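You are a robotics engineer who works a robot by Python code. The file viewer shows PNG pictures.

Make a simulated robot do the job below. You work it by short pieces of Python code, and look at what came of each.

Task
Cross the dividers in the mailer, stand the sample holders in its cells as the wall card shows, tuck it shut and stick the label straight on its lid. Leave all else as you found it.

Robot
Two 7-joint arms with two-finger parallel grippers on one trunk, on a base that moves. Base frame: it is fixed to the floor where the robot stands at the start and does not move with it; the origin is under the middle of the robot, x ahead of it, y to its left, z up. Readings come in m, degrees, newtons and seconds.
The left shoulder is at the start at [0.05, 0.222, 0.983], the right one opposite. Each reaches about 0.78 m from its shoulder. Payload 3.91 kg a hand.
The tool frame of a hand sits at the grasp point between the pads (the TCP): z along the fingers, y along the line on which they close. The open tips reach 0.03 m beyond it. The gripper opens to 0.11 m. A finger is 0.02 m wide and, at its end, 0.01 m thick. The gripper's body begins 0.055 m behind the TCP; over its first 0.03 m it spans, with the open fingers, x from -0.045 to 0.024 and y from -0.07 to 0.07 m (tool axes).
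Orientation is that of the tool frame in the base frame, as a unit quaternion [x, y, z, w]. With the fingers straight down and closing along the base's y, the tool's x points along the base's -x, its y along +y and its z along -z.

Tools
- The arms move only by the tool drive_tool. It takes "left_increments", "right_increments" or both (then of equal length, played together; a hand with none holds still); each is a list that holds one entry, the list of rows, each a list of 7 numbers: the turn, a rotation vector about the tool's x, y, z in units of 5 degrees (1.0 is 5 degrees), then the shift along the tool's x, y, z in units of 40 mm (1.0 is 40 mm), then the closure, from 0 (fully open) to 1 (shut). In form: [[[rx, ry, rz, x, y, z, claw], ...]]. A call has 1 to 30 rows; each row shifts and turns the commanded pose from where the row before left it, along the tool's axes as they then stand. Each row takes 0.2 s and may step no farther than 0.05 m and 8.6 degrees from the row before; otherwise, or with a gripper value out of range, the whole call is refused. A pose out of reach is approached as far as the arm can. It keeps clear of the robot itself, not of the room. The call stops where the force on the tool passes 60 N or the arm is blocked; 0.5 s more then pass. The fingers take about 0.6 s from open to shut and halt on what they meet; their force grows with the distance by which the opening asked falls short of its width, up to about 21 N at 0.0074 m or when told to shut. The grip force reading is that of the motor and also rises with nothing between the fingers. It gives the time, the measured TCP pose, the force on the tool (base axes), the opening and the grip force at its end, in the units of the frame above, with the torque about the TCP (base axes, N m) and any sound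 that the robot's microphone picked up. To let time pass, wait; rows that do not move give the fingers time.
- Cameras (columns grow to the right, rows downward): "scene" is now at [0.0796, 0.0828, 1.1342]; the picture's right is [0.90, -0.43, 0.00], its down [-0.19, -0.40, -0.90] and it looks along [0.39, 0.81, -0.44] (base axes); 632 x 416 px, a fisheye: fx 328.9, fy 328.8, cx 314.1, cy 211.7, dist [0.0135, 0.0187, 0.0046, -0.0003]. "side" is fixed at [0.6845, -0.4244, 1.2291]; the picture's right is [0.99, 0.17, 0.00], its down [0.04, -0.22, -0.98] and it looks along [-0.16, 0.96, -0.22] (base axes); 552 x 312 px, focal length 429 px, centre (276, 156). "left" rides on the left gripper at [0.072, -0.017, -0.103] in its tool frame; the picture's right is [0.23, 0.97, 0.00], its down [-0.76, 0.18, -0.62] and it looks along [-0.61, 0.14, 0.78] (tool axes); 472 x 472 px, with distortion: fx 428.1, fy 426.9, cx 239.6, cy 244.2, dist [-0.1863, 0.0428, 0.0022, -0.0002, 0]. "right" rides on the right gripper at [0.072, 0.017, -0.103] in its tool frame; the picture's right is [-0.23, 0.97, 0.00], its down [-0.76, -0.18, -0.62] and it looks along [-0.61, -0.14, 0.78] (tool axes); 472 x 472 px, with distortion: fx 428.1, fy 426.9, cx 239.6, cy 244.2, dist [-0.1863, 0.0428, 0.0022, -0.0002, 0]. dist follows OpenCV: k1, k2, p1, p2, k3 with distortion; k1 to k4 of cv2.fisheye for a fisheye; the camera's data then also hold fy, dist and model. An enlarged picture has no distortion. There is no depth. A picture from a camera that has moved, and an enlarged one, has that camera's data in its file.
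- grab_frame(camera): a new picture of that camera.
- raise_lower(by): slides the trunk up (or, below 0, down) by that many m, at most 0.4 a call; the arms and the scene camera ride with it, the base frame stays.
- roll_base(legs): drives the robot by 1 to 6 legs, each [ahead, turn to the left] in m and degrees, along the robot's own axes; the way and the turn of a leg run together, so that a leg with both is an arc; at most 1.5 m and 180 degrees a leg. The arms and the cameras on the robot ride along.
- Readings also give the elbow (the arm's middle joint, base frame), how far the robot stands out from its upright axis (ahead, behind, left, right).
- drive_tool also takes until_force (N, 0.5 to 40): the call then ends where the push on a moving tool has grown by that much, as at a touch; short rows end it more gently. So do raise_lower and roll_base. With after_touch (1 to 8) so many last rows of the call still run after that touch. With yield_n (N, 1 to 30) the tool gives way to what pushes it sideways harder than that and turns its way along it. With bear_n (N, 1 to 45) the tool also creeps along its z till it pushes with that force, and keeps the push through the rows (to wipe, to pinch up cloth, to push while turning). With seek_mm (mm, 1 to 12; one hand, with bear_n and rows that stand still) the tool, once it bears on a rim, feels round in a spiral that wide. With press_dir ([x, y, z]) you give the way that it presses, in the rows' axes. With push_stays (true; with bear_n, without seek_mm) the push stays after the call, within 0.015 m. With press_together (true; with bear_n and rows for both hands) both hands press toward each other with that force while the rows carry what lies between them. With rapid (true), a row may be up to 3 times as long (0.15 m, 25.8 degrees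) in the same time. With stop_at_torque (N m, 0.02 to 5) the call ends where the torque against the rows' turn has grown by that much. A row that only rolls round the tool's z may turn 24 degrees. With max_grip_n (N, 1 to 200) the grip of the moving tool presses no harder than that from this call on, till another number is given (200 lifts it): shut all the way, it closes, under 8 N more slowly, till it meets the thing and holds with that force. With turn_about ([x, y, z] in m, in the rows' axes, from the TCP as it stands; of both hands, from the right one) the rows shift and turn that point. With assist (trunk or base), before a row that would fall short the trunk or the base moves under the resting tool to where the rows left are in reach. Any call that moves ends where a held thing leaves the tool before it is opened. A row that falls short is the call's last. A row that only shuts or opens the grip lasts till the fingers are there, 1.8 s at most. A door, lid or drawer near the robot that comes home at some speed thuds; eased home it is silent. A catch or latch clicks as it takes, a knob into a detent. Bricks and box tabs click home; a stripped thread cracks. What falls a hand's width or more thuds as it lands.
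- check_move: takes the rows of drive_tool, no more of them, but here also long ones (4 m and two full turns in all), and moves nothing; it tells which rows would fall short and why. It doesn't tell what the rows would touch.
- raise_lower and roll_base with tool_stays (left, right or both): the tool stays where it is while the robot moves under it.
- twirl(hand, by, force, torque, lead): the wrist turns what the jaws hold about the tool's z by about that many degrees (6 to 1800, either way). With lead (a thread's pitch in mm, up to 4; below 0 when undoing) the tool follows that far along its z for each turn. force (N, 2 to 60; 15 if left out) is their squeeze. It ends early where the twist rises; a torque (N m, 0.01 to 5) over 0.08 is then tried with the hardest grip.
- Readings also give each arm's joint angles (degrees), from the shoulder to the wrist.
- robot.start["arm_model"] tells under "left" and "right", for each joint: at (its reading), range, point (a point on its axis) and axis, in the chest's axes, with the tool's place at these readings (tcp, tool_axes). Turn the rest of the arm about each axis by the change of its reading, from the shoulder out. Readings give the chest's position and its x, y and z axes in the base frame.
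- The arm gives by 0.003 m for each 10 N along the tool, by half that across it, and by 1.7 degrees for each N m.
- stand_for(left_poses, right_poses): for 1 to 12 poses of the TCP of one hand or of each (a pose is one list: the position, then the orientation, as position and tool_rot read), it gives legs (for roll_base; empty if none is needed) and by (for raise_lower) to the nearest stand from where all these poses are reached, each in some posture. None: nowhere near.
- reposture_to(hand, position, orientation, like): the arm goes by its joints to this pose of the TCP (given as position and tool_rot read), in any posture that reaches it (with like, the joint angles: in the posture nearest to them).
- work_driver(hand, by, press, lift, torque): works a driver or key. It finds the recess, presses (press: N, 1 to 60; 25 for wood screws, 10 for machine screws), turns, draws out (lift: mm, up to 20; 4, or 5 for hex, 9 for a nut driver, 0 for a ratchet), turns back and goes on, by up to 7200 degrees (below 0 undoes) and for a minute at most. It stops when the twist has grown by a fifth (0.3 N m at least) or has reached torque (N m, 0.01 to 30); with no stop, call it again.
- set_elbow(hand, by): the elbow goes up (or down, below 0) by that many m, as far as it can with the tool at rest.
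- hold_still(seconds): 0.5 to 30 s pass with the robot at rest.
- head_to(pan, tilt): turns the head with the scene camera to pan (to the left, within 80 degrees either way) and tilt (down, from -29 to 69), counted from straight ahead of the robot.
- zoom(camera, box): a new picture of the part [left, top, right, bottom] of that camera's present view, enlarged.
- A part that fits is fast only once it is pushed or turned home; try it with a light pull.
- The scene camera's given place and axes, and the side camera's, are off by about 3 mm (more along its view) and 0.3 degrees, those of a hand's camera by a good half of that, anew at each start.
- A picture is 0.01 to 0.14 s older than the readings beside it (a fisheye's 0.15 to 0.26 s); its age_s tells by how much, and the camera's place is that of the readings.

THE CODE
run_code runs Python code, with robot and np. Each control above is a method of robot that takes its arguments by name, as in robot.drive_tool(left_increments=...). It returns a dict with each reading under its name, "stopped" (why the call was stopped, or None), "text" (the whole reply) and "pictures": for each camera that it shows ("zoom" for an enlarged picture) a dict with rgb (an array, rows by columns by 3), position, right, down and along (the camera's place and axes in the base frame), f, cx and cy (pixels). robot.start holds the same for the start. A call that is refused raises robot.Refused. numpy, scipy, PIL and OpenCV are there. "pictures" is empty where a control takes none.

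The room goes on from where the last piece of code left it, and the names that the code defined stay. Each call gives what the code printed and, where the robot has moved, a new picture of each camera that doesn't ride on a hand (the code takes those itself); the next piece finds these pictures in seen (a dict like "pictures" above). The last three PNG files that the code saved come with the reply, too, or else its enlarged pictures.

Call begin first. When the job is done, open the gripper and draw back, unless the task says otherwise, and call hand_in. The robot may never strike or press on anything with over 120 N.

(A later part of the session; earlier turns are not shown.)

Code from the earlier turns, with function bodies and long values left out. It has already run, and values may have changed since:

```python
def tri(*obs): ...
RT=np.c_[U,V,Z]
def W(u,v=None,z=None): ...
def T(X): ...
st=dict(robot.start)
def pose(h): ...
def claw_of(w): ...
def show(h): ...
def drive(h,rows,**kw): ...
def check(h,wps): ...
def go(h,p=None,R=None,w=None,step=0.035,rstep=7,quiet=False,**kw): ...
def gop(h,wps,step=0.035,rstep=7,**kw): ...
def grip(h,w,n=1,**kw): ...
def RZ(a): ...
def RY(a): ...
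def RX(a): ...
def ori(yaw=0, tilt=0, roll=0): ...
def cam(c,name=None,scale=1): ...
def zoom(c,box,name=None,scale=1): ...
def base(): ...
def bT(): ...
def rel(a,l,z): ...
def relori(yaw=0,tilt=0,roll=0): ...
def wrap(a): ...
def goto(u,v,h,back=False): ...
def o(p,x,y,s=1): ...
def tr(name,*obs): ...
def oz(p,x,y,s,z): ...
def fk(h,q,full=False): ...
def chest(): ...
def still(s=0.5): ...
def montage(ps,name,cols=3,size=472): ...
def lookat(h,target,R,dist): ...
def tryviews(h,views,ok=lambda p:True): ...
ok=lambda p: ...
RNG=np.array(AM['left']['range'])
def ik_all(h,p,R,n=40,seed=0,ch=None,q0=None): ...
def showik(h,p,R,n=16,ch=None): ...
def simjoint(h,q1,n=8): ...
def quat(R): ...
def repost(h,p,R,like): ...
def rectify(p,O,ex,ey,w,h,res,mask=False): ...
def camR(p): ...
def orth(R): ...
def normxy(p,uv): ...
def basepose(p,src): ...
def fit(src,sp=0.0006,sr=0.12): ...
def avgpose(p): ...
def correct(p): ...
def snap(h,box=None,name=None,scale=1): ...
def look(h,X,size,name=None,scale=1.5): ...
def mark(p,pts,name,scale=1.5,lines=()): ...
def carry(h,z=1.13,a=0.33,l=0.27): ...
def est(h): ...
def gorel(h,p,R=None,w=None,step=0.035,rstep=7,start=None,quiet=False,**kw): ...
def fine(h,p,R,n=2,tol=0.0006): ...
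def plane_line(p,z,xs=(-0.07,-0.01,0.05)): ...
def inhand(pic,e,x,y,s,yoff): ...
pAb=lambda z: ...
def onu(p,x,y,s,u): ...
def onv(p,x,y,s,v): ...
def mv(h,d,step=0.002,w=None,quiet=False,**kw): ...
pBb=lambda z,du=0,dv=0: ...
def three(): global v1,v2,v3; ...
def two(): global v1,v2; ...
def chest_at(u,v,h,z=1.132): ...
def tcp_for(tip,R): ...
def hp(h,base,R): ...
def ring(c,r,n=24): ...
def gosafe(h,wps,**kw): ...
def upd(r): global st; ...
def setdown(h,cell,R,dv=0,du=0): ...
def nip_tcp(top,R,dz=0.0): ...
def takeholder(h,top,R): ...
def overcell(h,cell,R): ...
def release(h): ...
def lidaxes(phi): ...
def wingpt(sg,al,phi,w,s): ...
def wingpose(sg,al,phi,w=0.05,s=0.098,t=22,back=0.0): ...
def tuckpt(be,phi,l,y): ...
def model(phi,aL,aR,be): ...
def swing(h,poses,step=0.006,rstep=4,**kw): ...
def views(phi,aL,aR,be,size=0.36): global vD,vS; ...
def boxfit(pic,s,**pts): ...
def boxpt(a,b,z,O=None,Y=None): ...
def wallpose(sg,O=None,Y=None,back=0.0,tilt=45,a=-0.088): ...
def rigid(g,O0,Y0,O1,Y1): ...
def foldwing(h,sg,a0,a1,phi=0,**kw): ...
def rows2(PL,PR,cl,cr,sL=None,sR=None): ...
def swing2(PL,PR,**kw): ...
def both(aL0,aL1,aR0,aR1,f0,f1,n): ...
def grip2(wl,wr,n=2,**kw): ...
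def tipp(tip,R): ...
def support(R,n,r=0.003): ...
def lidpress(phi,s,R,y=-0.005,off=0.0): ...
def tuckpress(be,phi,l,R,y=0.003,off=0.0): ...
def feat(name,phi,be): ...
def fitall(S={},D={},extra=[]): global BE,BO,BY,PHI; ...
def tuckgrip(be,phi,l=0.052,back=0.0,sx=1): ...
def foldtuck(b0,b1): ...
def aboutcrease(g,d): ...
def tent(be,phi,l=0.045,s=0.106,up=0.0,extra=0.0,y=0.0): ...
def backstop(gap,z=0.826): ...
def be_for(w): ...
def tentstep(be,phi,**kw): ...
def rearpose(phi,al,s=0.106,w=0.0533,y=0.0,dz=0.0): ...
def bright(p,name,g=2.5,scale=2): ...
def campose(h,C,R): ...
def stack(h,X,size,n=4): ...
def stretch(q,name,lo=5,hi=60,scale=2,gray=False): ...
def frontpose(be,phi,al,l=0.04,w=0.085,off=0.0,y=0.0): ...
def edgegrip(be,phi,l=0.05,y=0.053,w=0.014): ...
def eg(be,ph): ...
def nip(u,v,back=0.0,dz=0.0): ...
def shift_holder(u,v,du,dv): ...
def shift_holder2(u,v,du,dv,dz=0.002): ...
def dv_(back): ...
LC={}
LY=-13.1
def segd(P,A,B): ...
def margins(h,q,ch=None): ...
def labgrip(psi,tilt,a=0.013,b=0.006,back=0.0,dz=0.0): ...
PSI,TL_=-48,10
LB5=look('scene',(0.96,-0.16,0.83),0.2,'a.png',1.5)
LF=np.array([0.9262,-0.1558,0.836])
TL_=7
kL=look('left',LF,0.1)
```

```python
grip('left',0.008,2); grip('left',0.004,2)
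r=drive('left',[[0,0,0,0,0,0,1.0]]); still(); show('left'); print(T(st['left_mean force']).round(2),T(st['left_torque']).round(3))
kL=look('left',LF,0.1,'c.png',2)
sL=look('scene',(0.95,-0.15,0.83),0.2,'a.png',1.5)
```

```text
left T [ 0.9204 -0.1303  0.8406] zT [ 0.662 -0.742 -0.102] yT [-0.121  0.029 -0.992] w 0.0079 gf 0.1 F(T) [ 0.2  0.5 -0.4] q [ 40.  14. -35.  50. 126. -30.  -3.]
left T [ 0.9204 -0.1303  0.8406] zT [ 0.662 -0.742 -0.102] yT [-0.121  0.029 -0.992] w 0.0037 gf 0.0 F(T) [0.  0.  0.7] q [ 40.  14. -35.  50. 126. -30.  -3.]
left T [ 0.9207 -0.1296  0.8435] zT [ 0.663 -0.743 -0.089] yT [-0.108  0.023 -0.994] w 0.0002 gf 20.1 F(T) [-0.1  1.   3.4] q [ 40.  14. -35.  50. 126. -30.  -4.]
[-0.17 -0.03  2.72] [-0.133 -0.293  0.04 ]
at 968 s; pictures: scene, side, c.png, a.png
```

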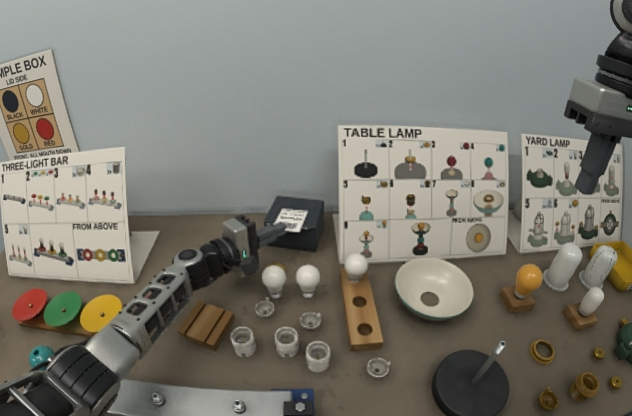

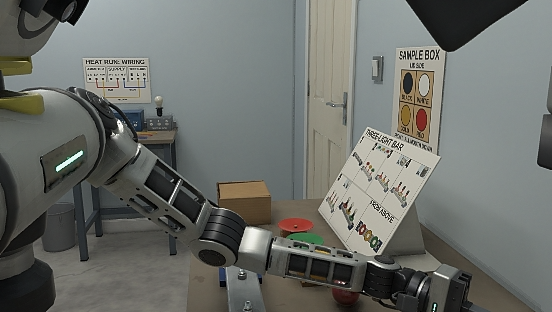

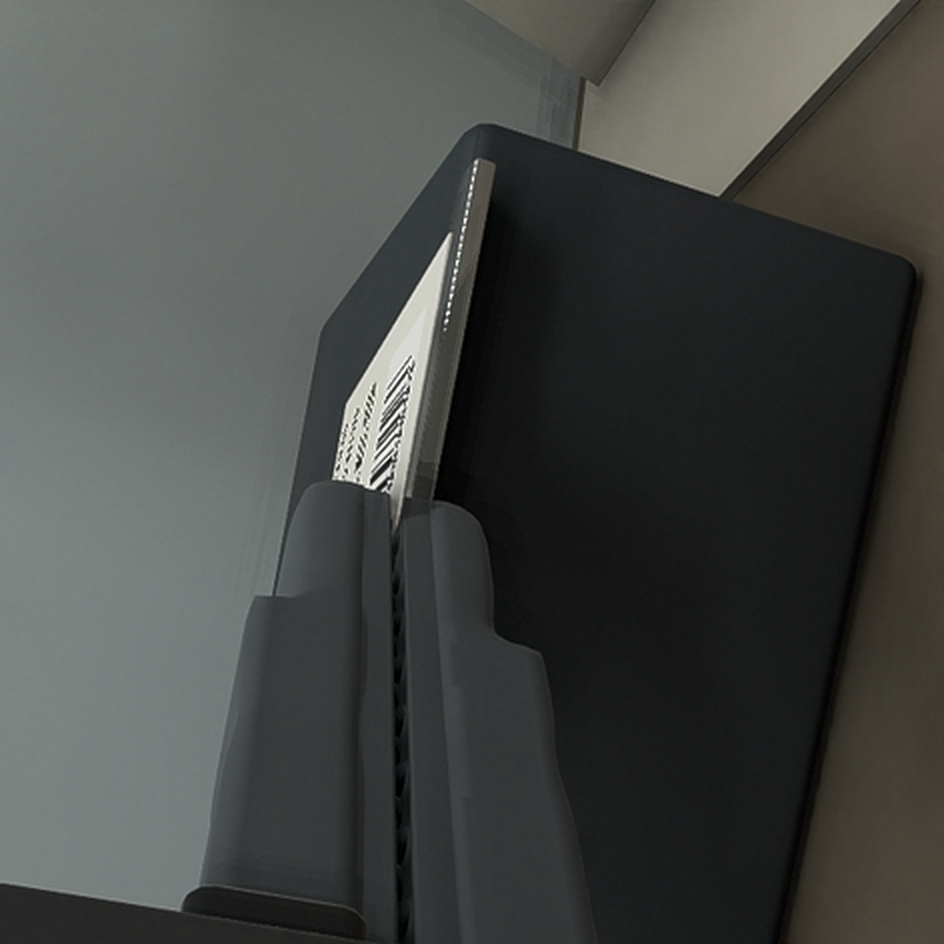

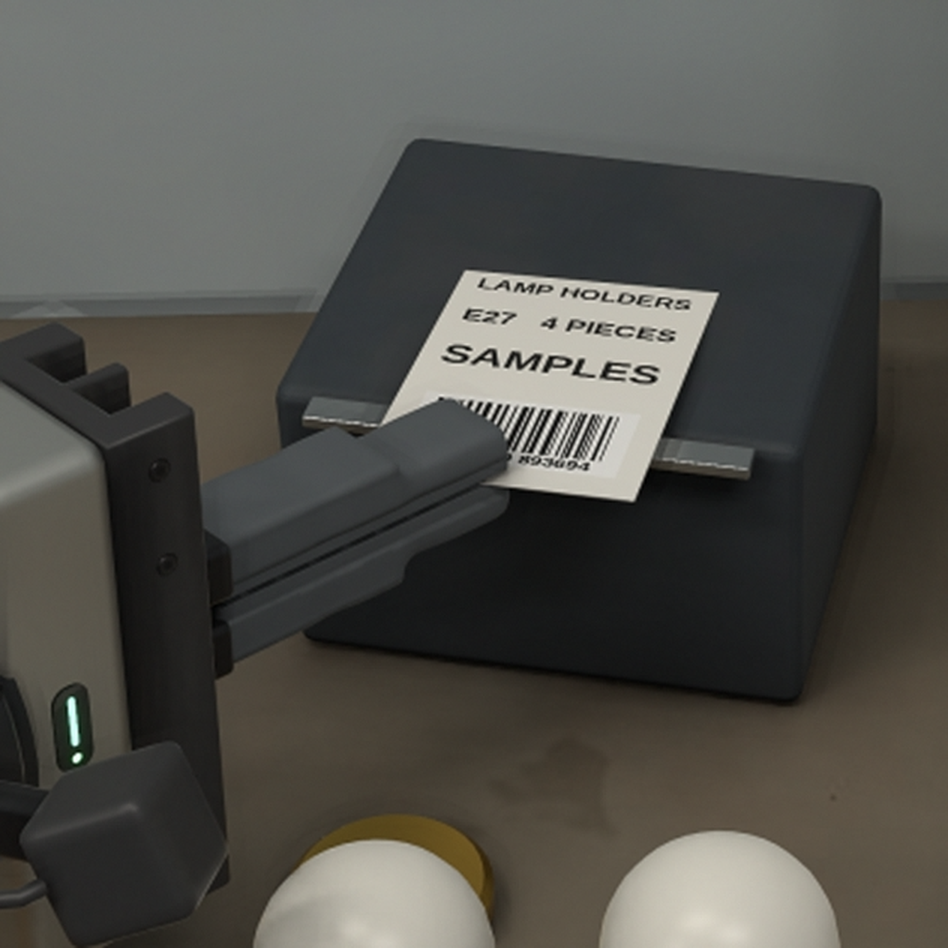

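```python
for dz in (0.006,0.008,0.012):
    r=mv('left',(0,0,dz),step=0.002,until_force=8); still(); print(r['stopped'],T(st['left_mean force']).round(2),T(st['left_torque']).round(3))
    if r['stopped']: break
kL=snap('left',None,'c.png',2)
sL=look('scene',(0.95,-0.15,0.85),0.2,'a.png',1.5)
```

```text
left T [ 0.9194 -0.1306  0.8462] zT [ 0.664 -0.742 -0.095] yT [-0.116  0.024 -0.993] w 0.0002 gf 20.0 F(T) [ 0.4 -0.1  1.6] q [ 40.  15. -35.  52. 125. -30.  -2.]
None [-0.05  0.22  1.19] [-0.052 -0.12   0.   ]
left T [ 0.9196 -0.1285  0.8526] zT [ 0.663 -0.742 -0.099] yT [-0.12   0.025 -0.992] w 0.0002 gf 20.0 F(T) [ 0.3  0.1 -0.5] q [ 41.  17. -38.  54. 126. -28.   0.]
None [ 0.13 -0.19  0.51] [ 0.     0.032 -0.03 ]
left T [ 0.9209 -0.1303  0.8644] zT [ 0.664 -0.741 -0.099] yT [-0.122  0.024 -0.992] w 0.0002 gf 20.3 F(T) [-1.  -0.6  0.2] q [ 42.  18. -40.  56. 125. -26.   4.]
None [0.24 0.08 0.29] [-0.016 -0.016  0.01 ]
at 974 s; pictures: scene, side, c.png, a.png
```

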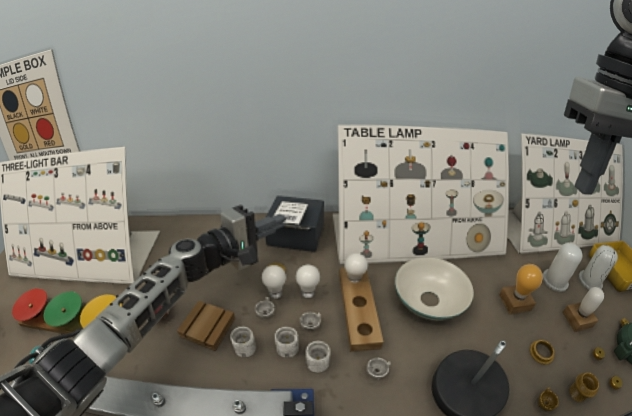

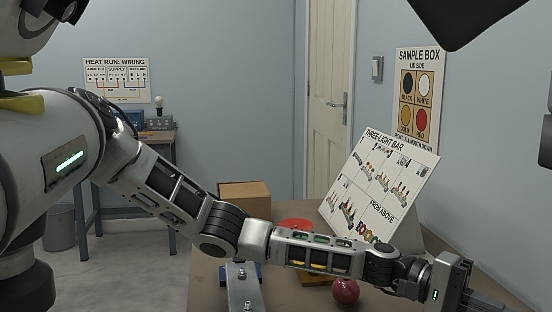

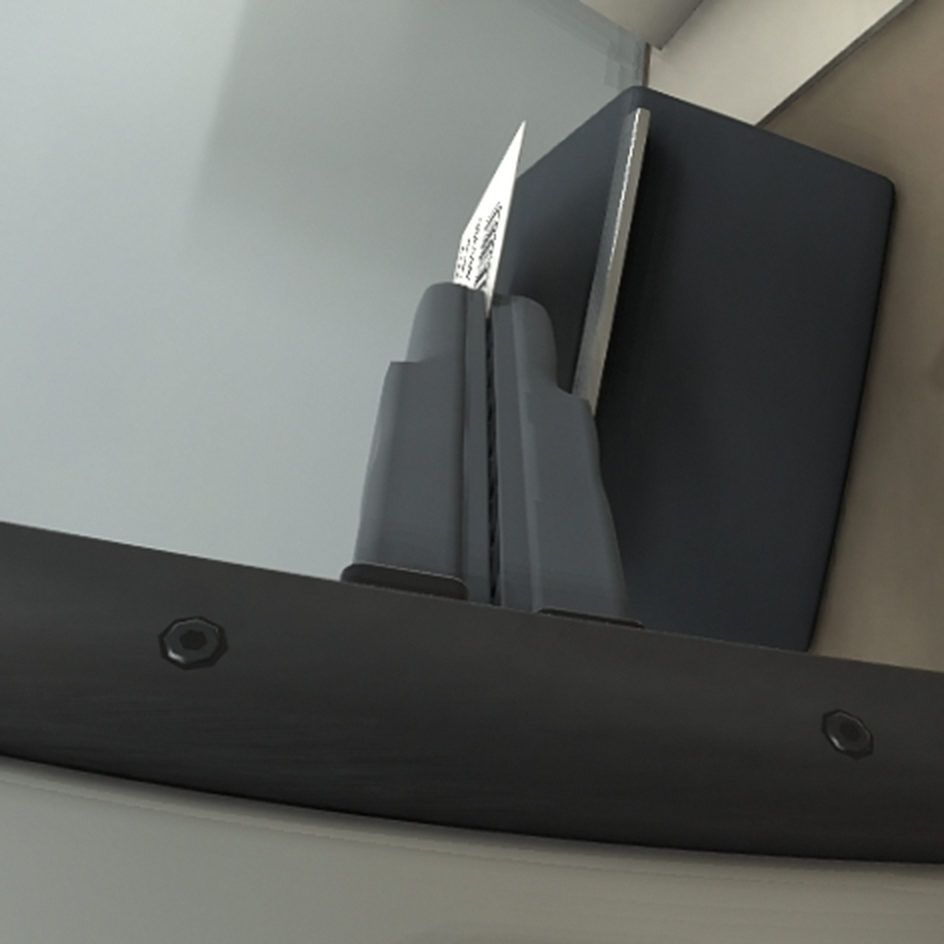

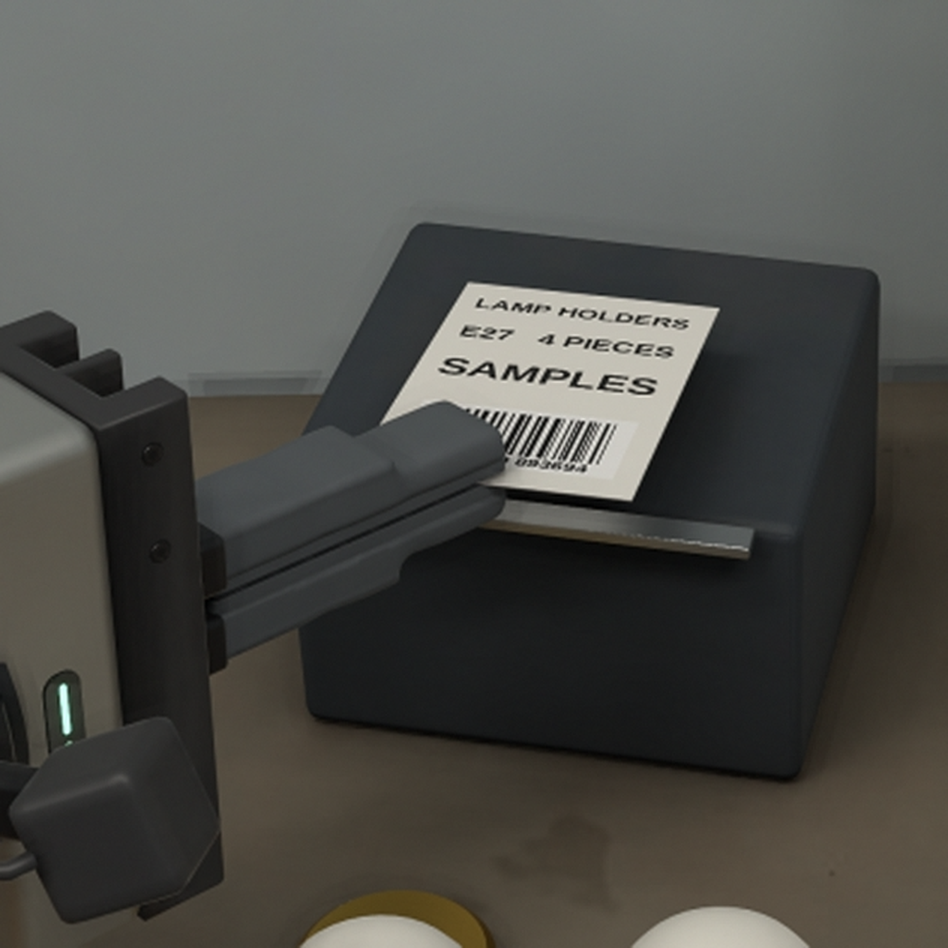

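```python
p,R=pose('left')
w1=(p+W((-0.01,0.0,0.05)),R)
w2=labgrip(PSI,20,back=0.03,dz=0.15)
Rc_=labgrip(PSI,40)[1]
w3=(rel(0.42,0.20,1.07),Rc_)
print(check('left',[w1,w2,w3]))
gosafe('left',[w1],step=0.012); gosafe('left',[w2,w3],step=0.025,rstep=5)
carry('right')
aft=look('scene',(0.88,-0.14,0.8),0.7,'b.png',1.5)
```

```text
every row is in reach
left T [ 0.9105 -0.1311  0.9153] zT [ 0.664 -0.741 -0.099] yT [-0.122  0.024 -0.992] w 0.0002 gf 19.8 F(T) [-0.3  0.4  0.1] q [ 46.  26. -49.  69. 121. -18.  21.]
left T [ 0.6896 -0.0017  1.0701] zT [ 0.485 -0.7   -0.524] yT [-0.623  0.145 -0.769] w 0.0002 gf 20.0 F(T) [ 0.2 -0.6  0.1] q [ 120.   83. -113.  127.  111.  -36.   99.]
right T [ 0.583  -0.4716  1.1309] zT [ 0.002  0.002 -1.   ] yT [0.047 0.999 0.002] w 0.0 gf 16.5 F(T) [0.5 0.3 0.3] q [ 130.   65.  -97.  117.  119. -108.   56.]
at 980 s; pictures: scene, side, b.png
```

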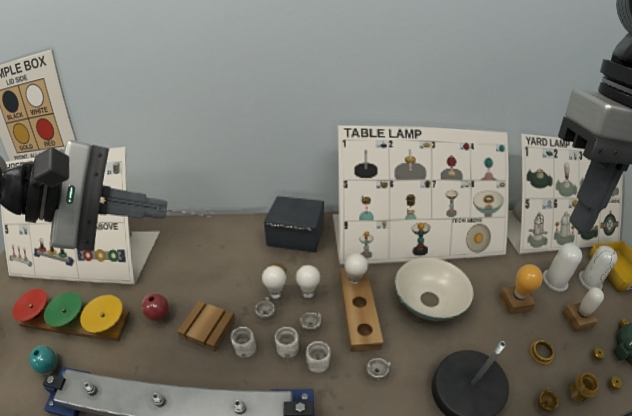

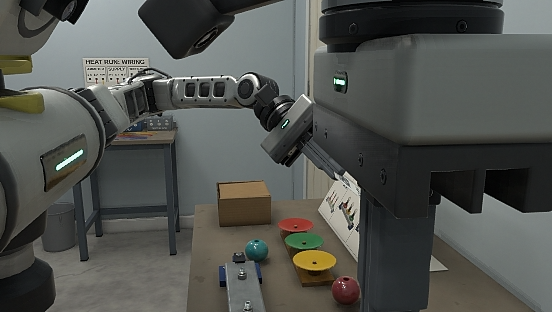

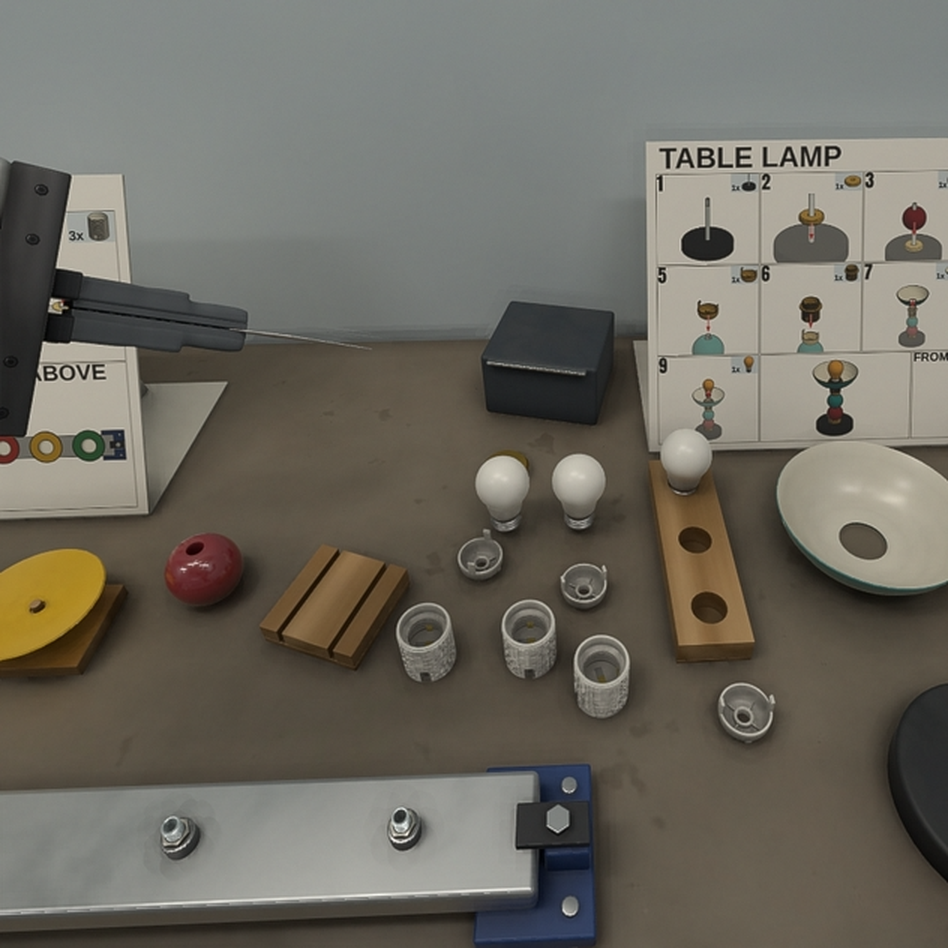

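```python
u0,v0,h0=bT(); upd(robot.roll_base(legs=[[float(0.08-u0),0]])); base()
goto(0.08,0.585,0)
u0,v0,h0=bT(); upd(robot.roll_base(legs=[[float(0.135-u0),0]])); base()
upd(robot.head_to(pan=0,tilt=45)); show('left')
vS=look('scene',(0.61,0.61,0.83),0.24,'a.png',1.6)
```

```text
base T [ 0.0766 -0.1771] hd -2.1000000000000014 chest z 1.1316 out [0.448, 0.293, 0.58, 0.548]
legs [[0.0, 91.846], [0.762, 0.0], [0.0, -89.746]] took 11.8
base T [0.0972 0.5866] hd -2.6999999999999993 chest z 1.1321 out [0.448, 0.293, 0.58, 0.548]
base T [0.132  0.5838] hd -3.3000000000000007 chest z 1.132 out [0.448, 0.293, 0.58, 0.548]
left T [0.5656 0.7599 1.0698] zT [ 0.475 -0.709 -0.522] yT [-0.618  0.153 -0.771] w 0.0002 gf 20.0 F(T) [-0.5  1.   1. ] q [ 120.   83. -113.  127.  111.  -36.   99.]
at 996 s; pictures: scene, side, a.png
```

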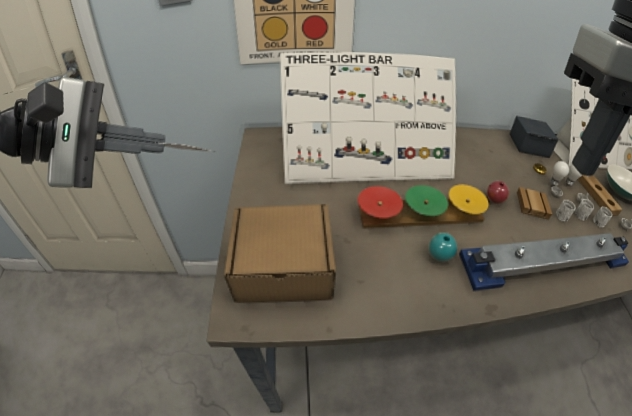

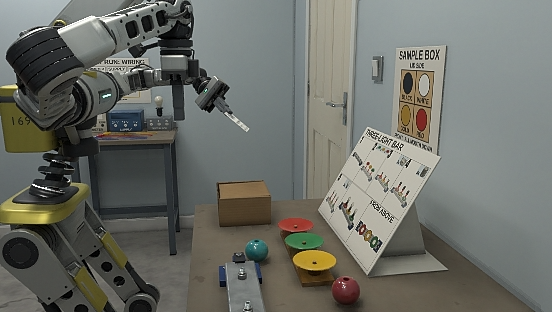

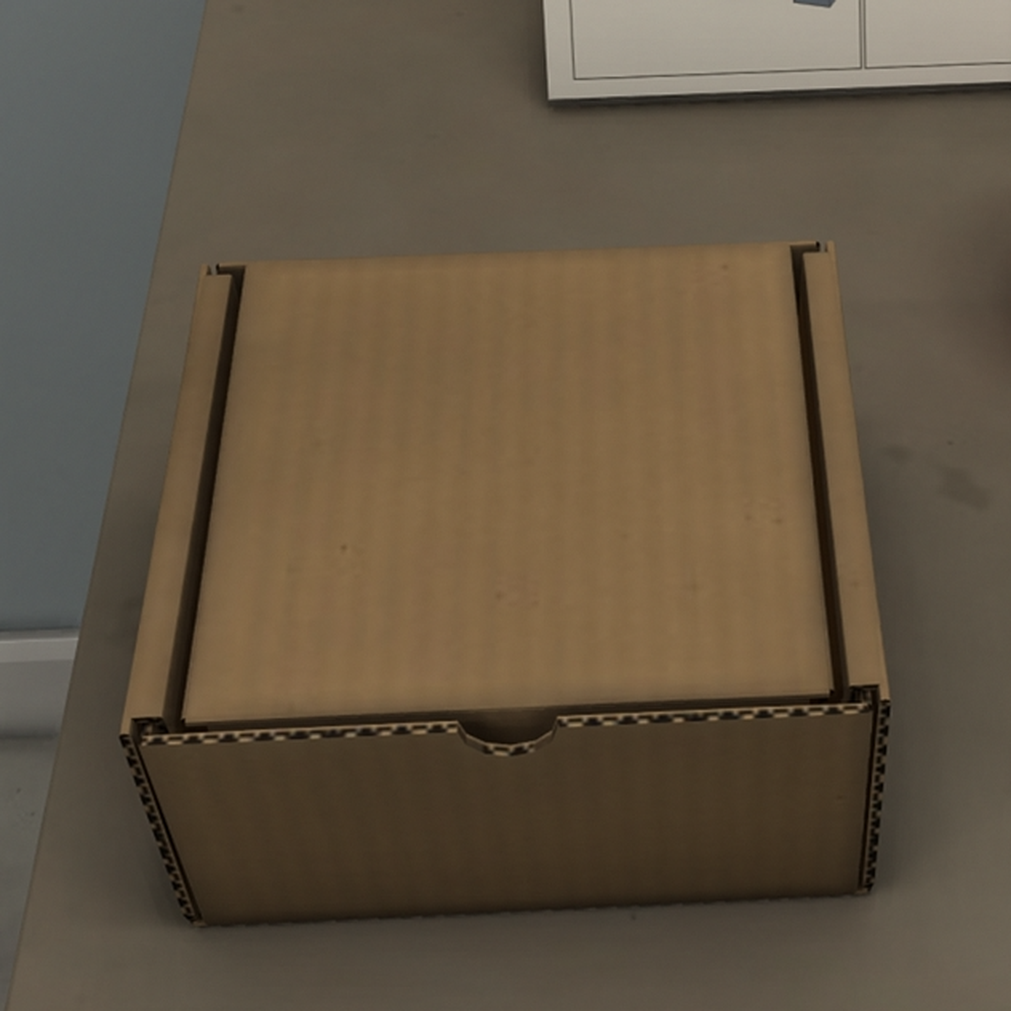

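```python
BO,BY=boxfit(vS,1.6,FLo=(121,736),FRo=(890,704),BRo=(833,241),BLo=(203,265))
lid=[oz(vS,245,264,1.6,0.8445),oz(vS,791,243,1.6,0.8445),oz(vS,185,712,1.6,0.8405),oz(vS,831,688,1.6,0.8405)]; print(np.round(lid,4),np.mean(lid,0))
GA=dict(ang=-34.9,a=0.013,b=0.006)
def labpose(far,yaw,tilt):
    """hand pose for the label's far-edge middle at far (table frame)"""
    Rl=RZ(yaw)@RY(tilt); near=np.array(far)-Rl@np.array([0.09,0,0])
    z=RZ(GA['ang'])@np.array([1.,0,0]); y=np.array([0,0,-1.]); x=np.cross(y,z)
    return tipp(near+Rl@np.array([GA['a'],GA['b'],0]),RT@Rl@np.c_[x,y,z])
def labcorners(p=None,R=None):
    if p is None: p,R=est('left')
    z=RZ(GA['ang'])@np.array([1.,0,0]); y=np.array([0,0,-1.]); x=np.cross(y,z); Rl=RT.T@R@np.c_[x,y,z].T
    tip=T(p+0.03*R[:,2]); near=tip-Rl@np.array([GA['a'],GA['b'],0])
    return {k:near+Rl@np.array([a,b,0]) for k,(a,b) in dict(TL=(0.09,0.03),TR=(0.09,-0.03),BR=(0,-0.03),BL=(0,0.03)).items()}
def bodyclear(p,R):
    best=1
    for x in np.linspace(-0.047,0.026,5):
        for y in (-0.058,0,0.058):
            for z in np.linspace(-0.15,-0.055,5):
                X=T(p+R@np.array([x,y,z])); d=np.linalg.norm(np.maximum(np.maximum(np.array([0.533,0.523,0.7])-X,X-np.array([0.683,0.693,0.845])),0)); best=min(best,d,X[2]-0.76)
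    return round(best,4)
for t in (0,10,15,20,25): print(t,bodyclear(*labpose((0.656,0.608,0.844),0,t)))
hov=labpose((0.656,0.608,0.91),0,0); print(bodyclear(*hov))
wl=[labpose((0.68,0.64,0.95),-6,20),hov]; print(check('left',wl+[labpose((0.656,0.608,0.844),0,20)]))
```

```text
box hinge mid [0.6799 0.6076] yaw -0.2 centre [0.6059 0.6079] res mm [1.1 1.6 1.6 1.2]
[[0.6786 0.681  0.8445]
 [0.6785 0.5354 0.8445]
 [0.5395 0.6806 0.8405]
 [0.5378 0.5365 0.8405]] [0.6086 0.6084 0.8425]
0 0.0073
10 0.0096
15 0.0113
20 0.0125
25 0.013
0.0101
every row is in reach
at 996 s; pictures: scene, side
```

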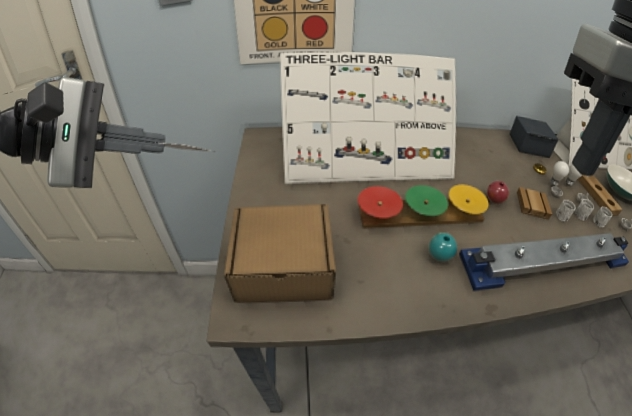

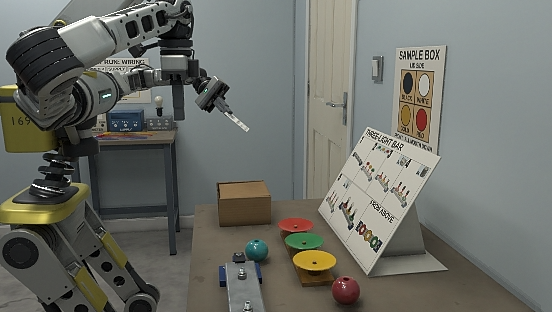

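```python
FAR=np.array([0.6536,0.6084,0.844])
hov=labpose(FAR+[0,0,0.05],0,8); print(bodyclear(*hov))
gosafe('left',[labpose((0.68,0.64,0.96),-6,22),hov],step=0.02,rstep=5); still()
print('elbow',T(st['left_elbow']))
C=labcorners()
h1=look('scene',(0.61,0.61,0.88),0.22); mark(h1,list(C.values()),'a.png',1.6)
h2=look('side',(0.61,0.61,0.88),0.22); mark(h2,list(C.values()),'b.png',2)
```

```text
0.0134
left T [0.5523 0.6314 0.9091] zT [ 0.813 -0.571 -0.115] yT [-0.138  0.004 -0.99 ] w 0.0002 gf 20.3 F(T) [ 0.7 -0.5  0.3] q [ 21.  49. -63. 128. -37. -37. 173.]
elbow [0.2899 1.0091 0.9399]
at 999 s; pictures: scene, side, a.png, b.png
```

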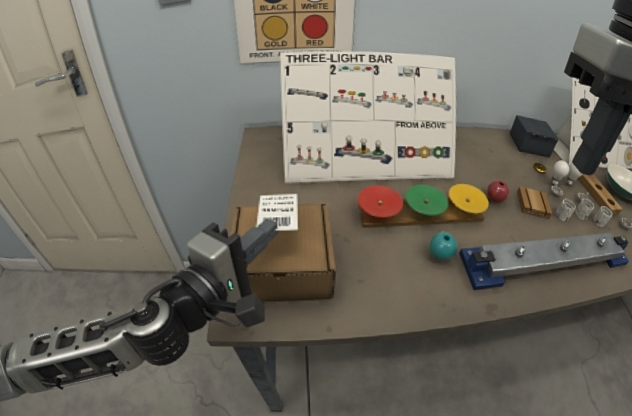

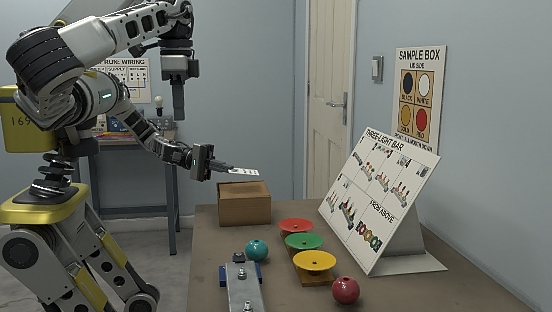

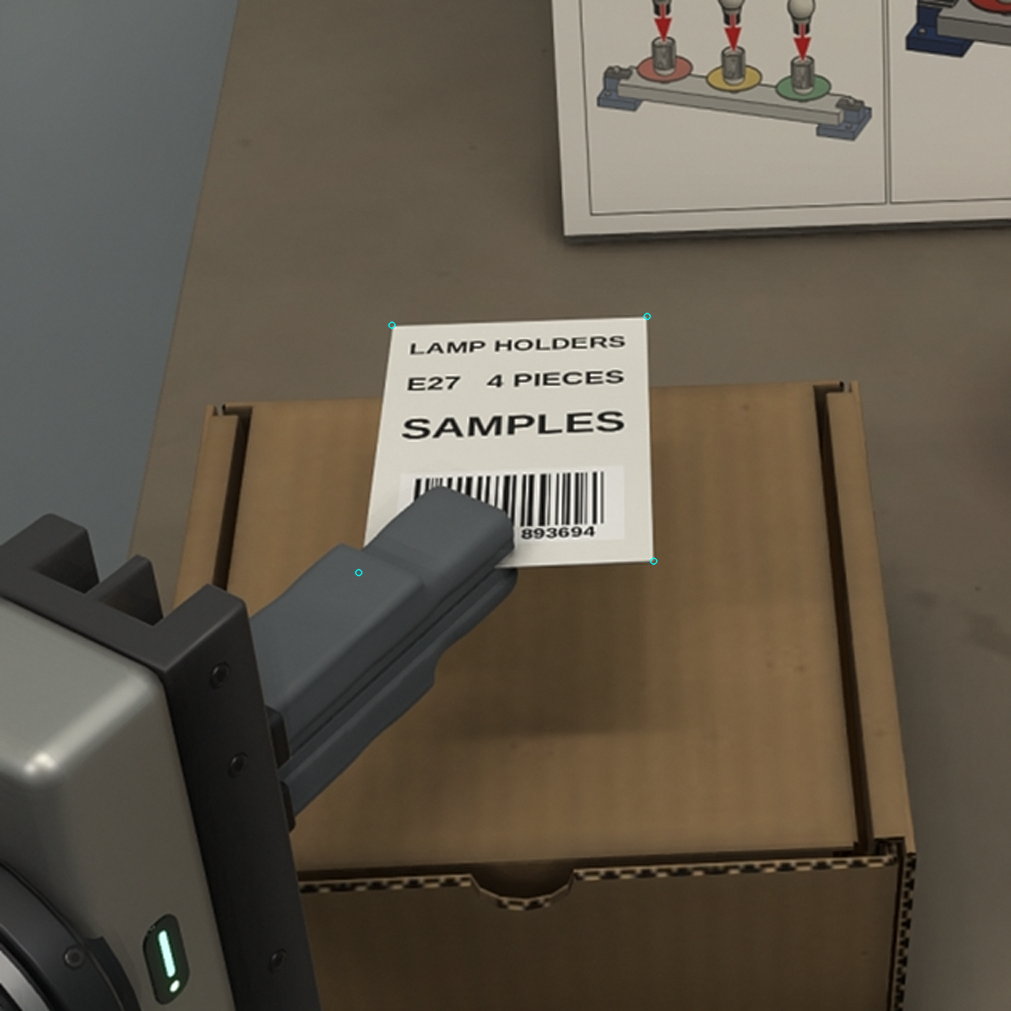

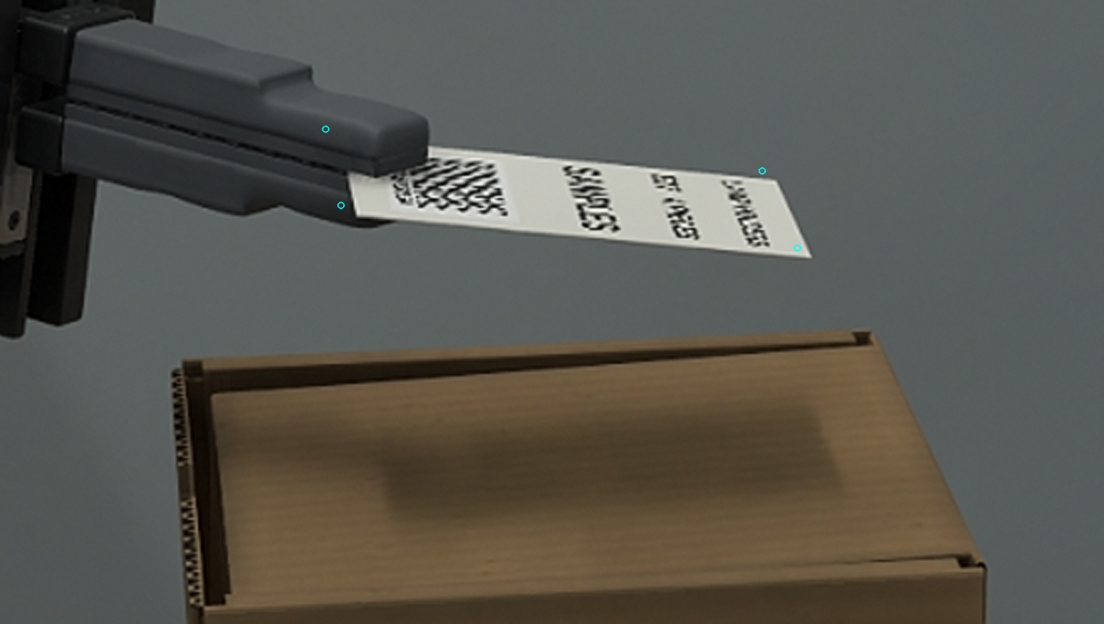

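```python
print(RNG)
for k,(a,b) in dict(TL=((392,325),(778,180)),TR=((647,317),(812,257)),BR=((654,561),(356,217))).items():
    X=tr(k,o(h1,*a,1.6),o(h2,*b,2)); print('   model',C[k].round(4))
tr('boxBR',o(h1,858,381,1.6),o(h2,986,566,2)); tr('boxFR',o(h1,915,853,1.6),o(h2,204,606,2))
land=labpose(FAR,0,18); out=(land[0]+W((-0.035,0,0.003)),land[1])
print(check('left',[labpose(FAR+[0,0,0.02],0,18),land,out,(out[0]+W((0,0.03,0.08)),out[1])]))
for g in (land,out):
    for q in ik_all('left',*g,q0=st['left_joint angles']): print(q.round())
RPIN=ori(70,10)
print(check('right',[(W((0.6,0.45,1.02)),ori(50,10)),tipp(np.array([0.645,0.608,0.90]),RPIN),tipp(np.array([0.645,0.608,0.845]),RPIN)]))
```

```text
[[ -66.  170.]
 [ -23.  147.]
 [-147.  147.]
 [   2.  144.]
 [-164.  164.]
 [-115.  115.]
 [-172.  172.]]
TL [0.6557 0.6383 0.8925] err mm [0.3 0.3]
   model [0.6525 0.6378 0.895 ]
TR [0.6552 0.5779 0.8925] err mm [0.3 0.3]
   model [0.6525 0.5778 0.8948]
BR [0.5661 0.5777 0.9046] err mm [0.3 0.3]
   model [0.5634 0.5778 0.9073]
boxBR [0.6813 0.5239 0.8445] err mm [0.8 0.8]
boxFR [0.533  0.5243 0.8445] err mm [0.6 0.6]
every row is in reach
[  1.  35. -37. 126.  -2. -31. 131.]
[  3.  43. -47. 131. -19. -34. 151.]
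every row is in reach
at 999 s; pictures: scene, side
```

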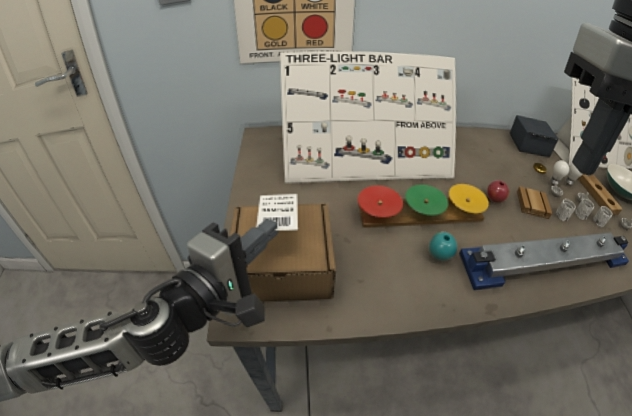

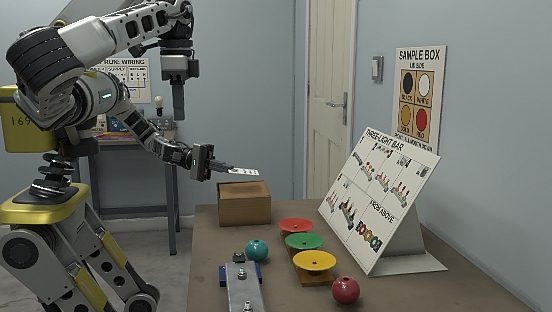

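```python
FAR=np.array([0.6525,0.6086,0.8465]); TI=18
r=swing('left',[labpose(FAR+[0,0,0.025],0,TI)],step=0.008,rstep=2.5)
r=swing('left',[labpose(FAR+[0,0,0.004],0,TI)],step=0.004,until_force=2)
print('elbow',T(st['left_elbow']))
C=labcorners(); print({k:v.round(4) for k,v in C.items()})
h1=look('scene',(0.61,0.61,0.85),0.22); mark(h1,list(C.values()),'a.png',1.6)
h2=look('side',(0.61,0.61,0.86),0.2); mark(h2,list(C.values()),'b.png',2)
```

```text
left T [0.5553 0.6326 0.9018] zT [ 0.78  -0.572 -0.254] yT [-0.31  -0.001 -0.951] w 0.0002 gf 20.2 F(T) [-1.3  0.6 -0.7] q [ 22.  49. -59. 130. -16. -38. 163.]
   F [-0.08  0.11  0.1 ] Tq [0.035 0.009 0.03 ]
left T [0.5563 0.6318 0.882 ] zT [ 0.78  -0.572 -0.254] yT [-0.31  -0.001 -0.951] w 0.0002 gf 19.6 F(T) [0.3 0.8 0.1] q [ 12.  44. -50. 127. -14. -34. 154.]
   F [-0.02 -0.36  0.01] Tq [ 0.003 -0.022  0.04 ]
elbow [0.2673 0.992  0.9146]
{'TL': array([0.6522, 0.639 , 0.8505]), 'TR': array([0.6522, 0.579 , 0.8507]), 'BR': array([0.5667, 0.579 , 0.8787]), 'BL': array([0.5666, 0.639 , 0.8785])}
at 1003 s; pictures: scene, side, a.png, b.png
```

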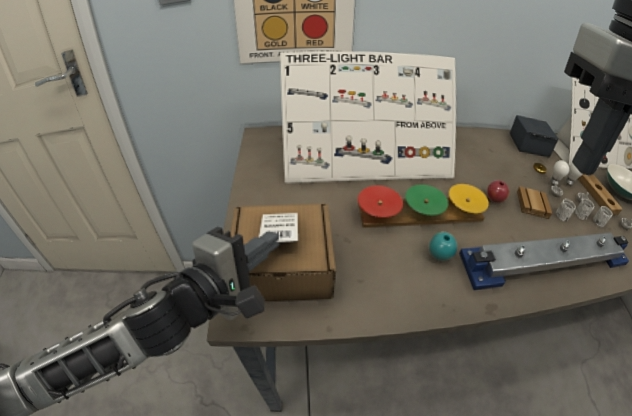

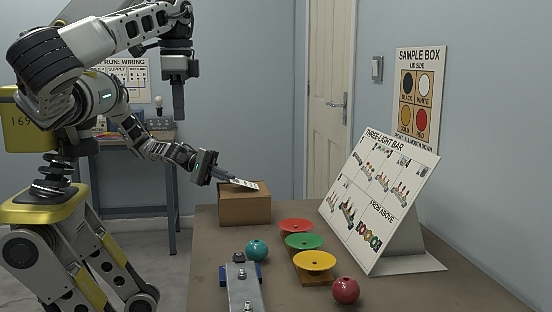

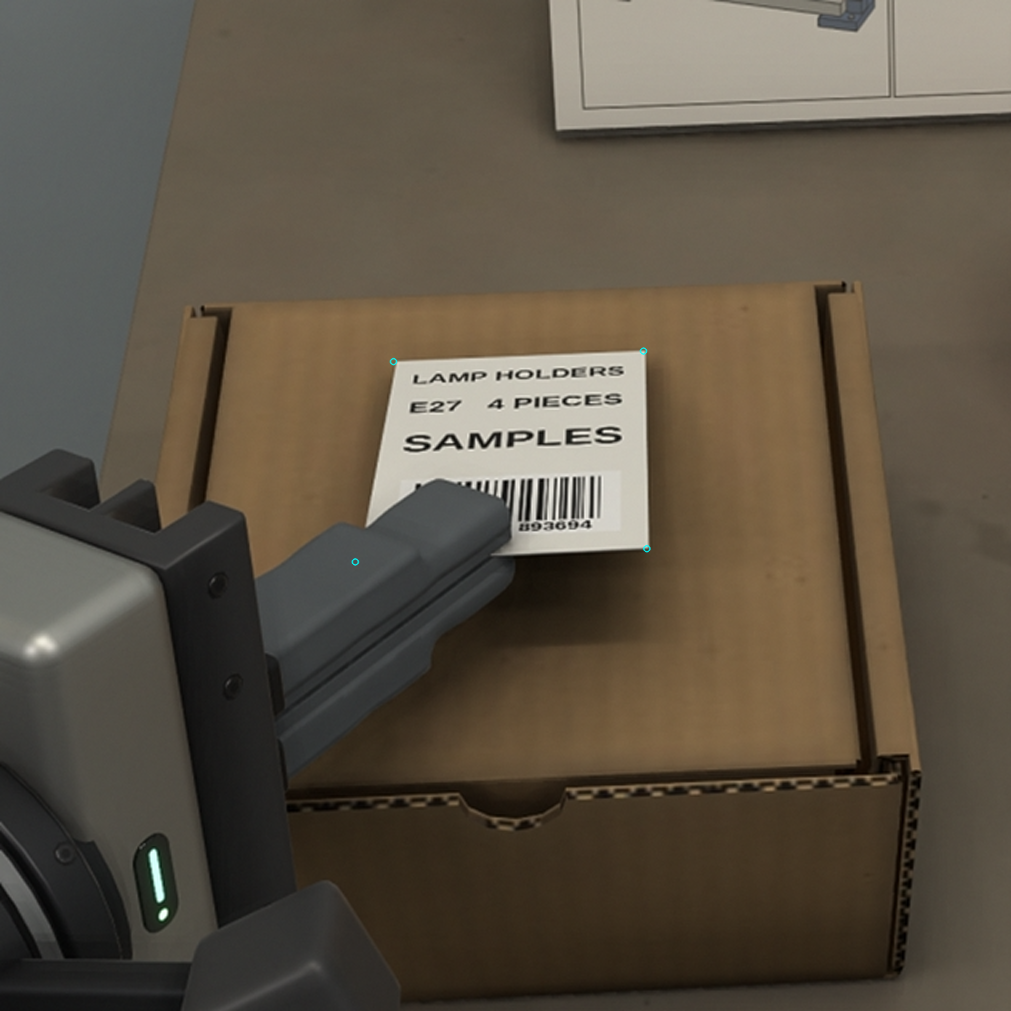

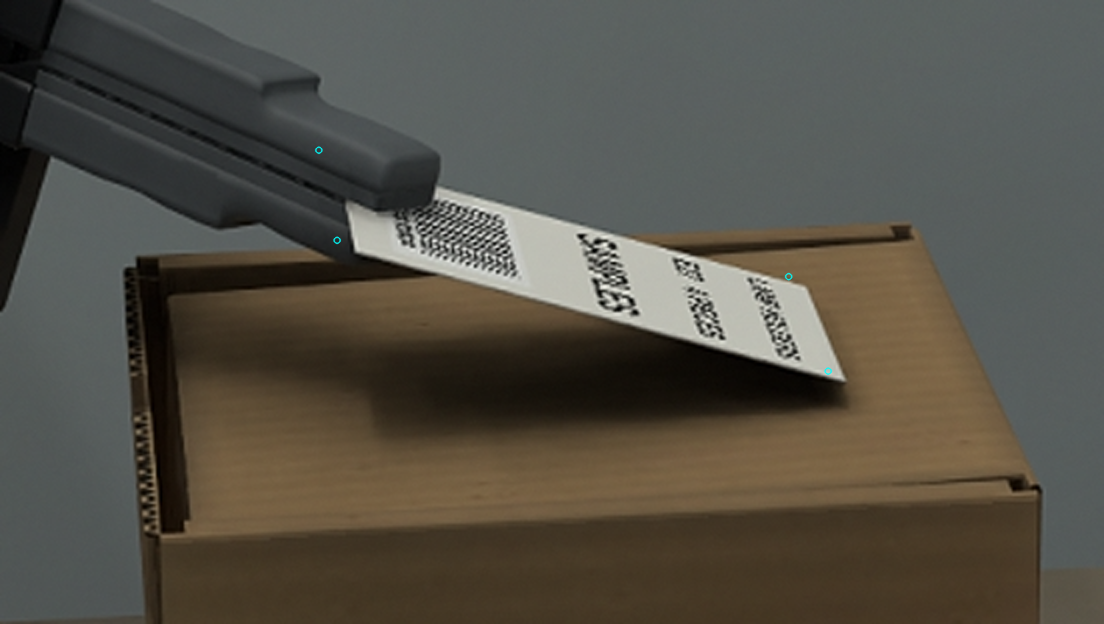

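```python
RPIN=ori(90,0)
def pin(u,v,z): return tipp(np.array([u,v,z]),RPIN)
wr=[(W((0.6,0.42,1.05)),ori(50,0)),pin(0.655,0.56,0.94),pin(0.658,0.608,0.875)]
print(check('right',wr+[pin(0.658,0.608,0.843),pin(0.58,0.608,0.86),pin(0.58,0.608,0.84)]))
gosafe('right',wr,step=0.025,rstep=7); still()
r=swing('left',[labpose(FAR+[0,0,-0.0005],0,TI)],step=0.0015,until_force=1.5)
C=labcorners(); print({k:v.round(4) for k,v in C.items()})
h1=look('scene',(0.61,0.61,0.85),0.22,'a.png',1.6)
h2=look('side',(0.62,0.61,0.86),0.18,'b.png',2)
```

```text
every row is in reach
right T [0.6575 0.6084 0.905 ] zT [-0.002 -0.001 -1.   ] yT [-1.     0.005  0.002] w 0.0 gf 17.1 F(T) [-1.5  0.5 -0.1] q [  90.   -6. -100.   50.   97.  -83.  -37.]
left T [0.5566 0.6318 0.8764] zT [ 0.781 -0.572 -0.25 ] yT [-0.304  0.002 -0.953] w 0.0002 gf 20.2 F(T) [ 0.6 -0.3  0.4] q [ 10.  42. -48. 126. -14. -32. 150.]
   F [-0.12 -0.29  0.72] Tq [-0.003 -0.009 -0.03 ]
{'TL': array([0.6528, 0.6385, 0.8451]), 'TR': array([0.6528, 0.5785, 0.8451]), 'BR': array([0.5671, 0.5785, 0.8725]), 'BL': array([0.5671, 0.6385, 0.8726])}
at 1010 s; pictures: scene, side, a.png, b.png
```

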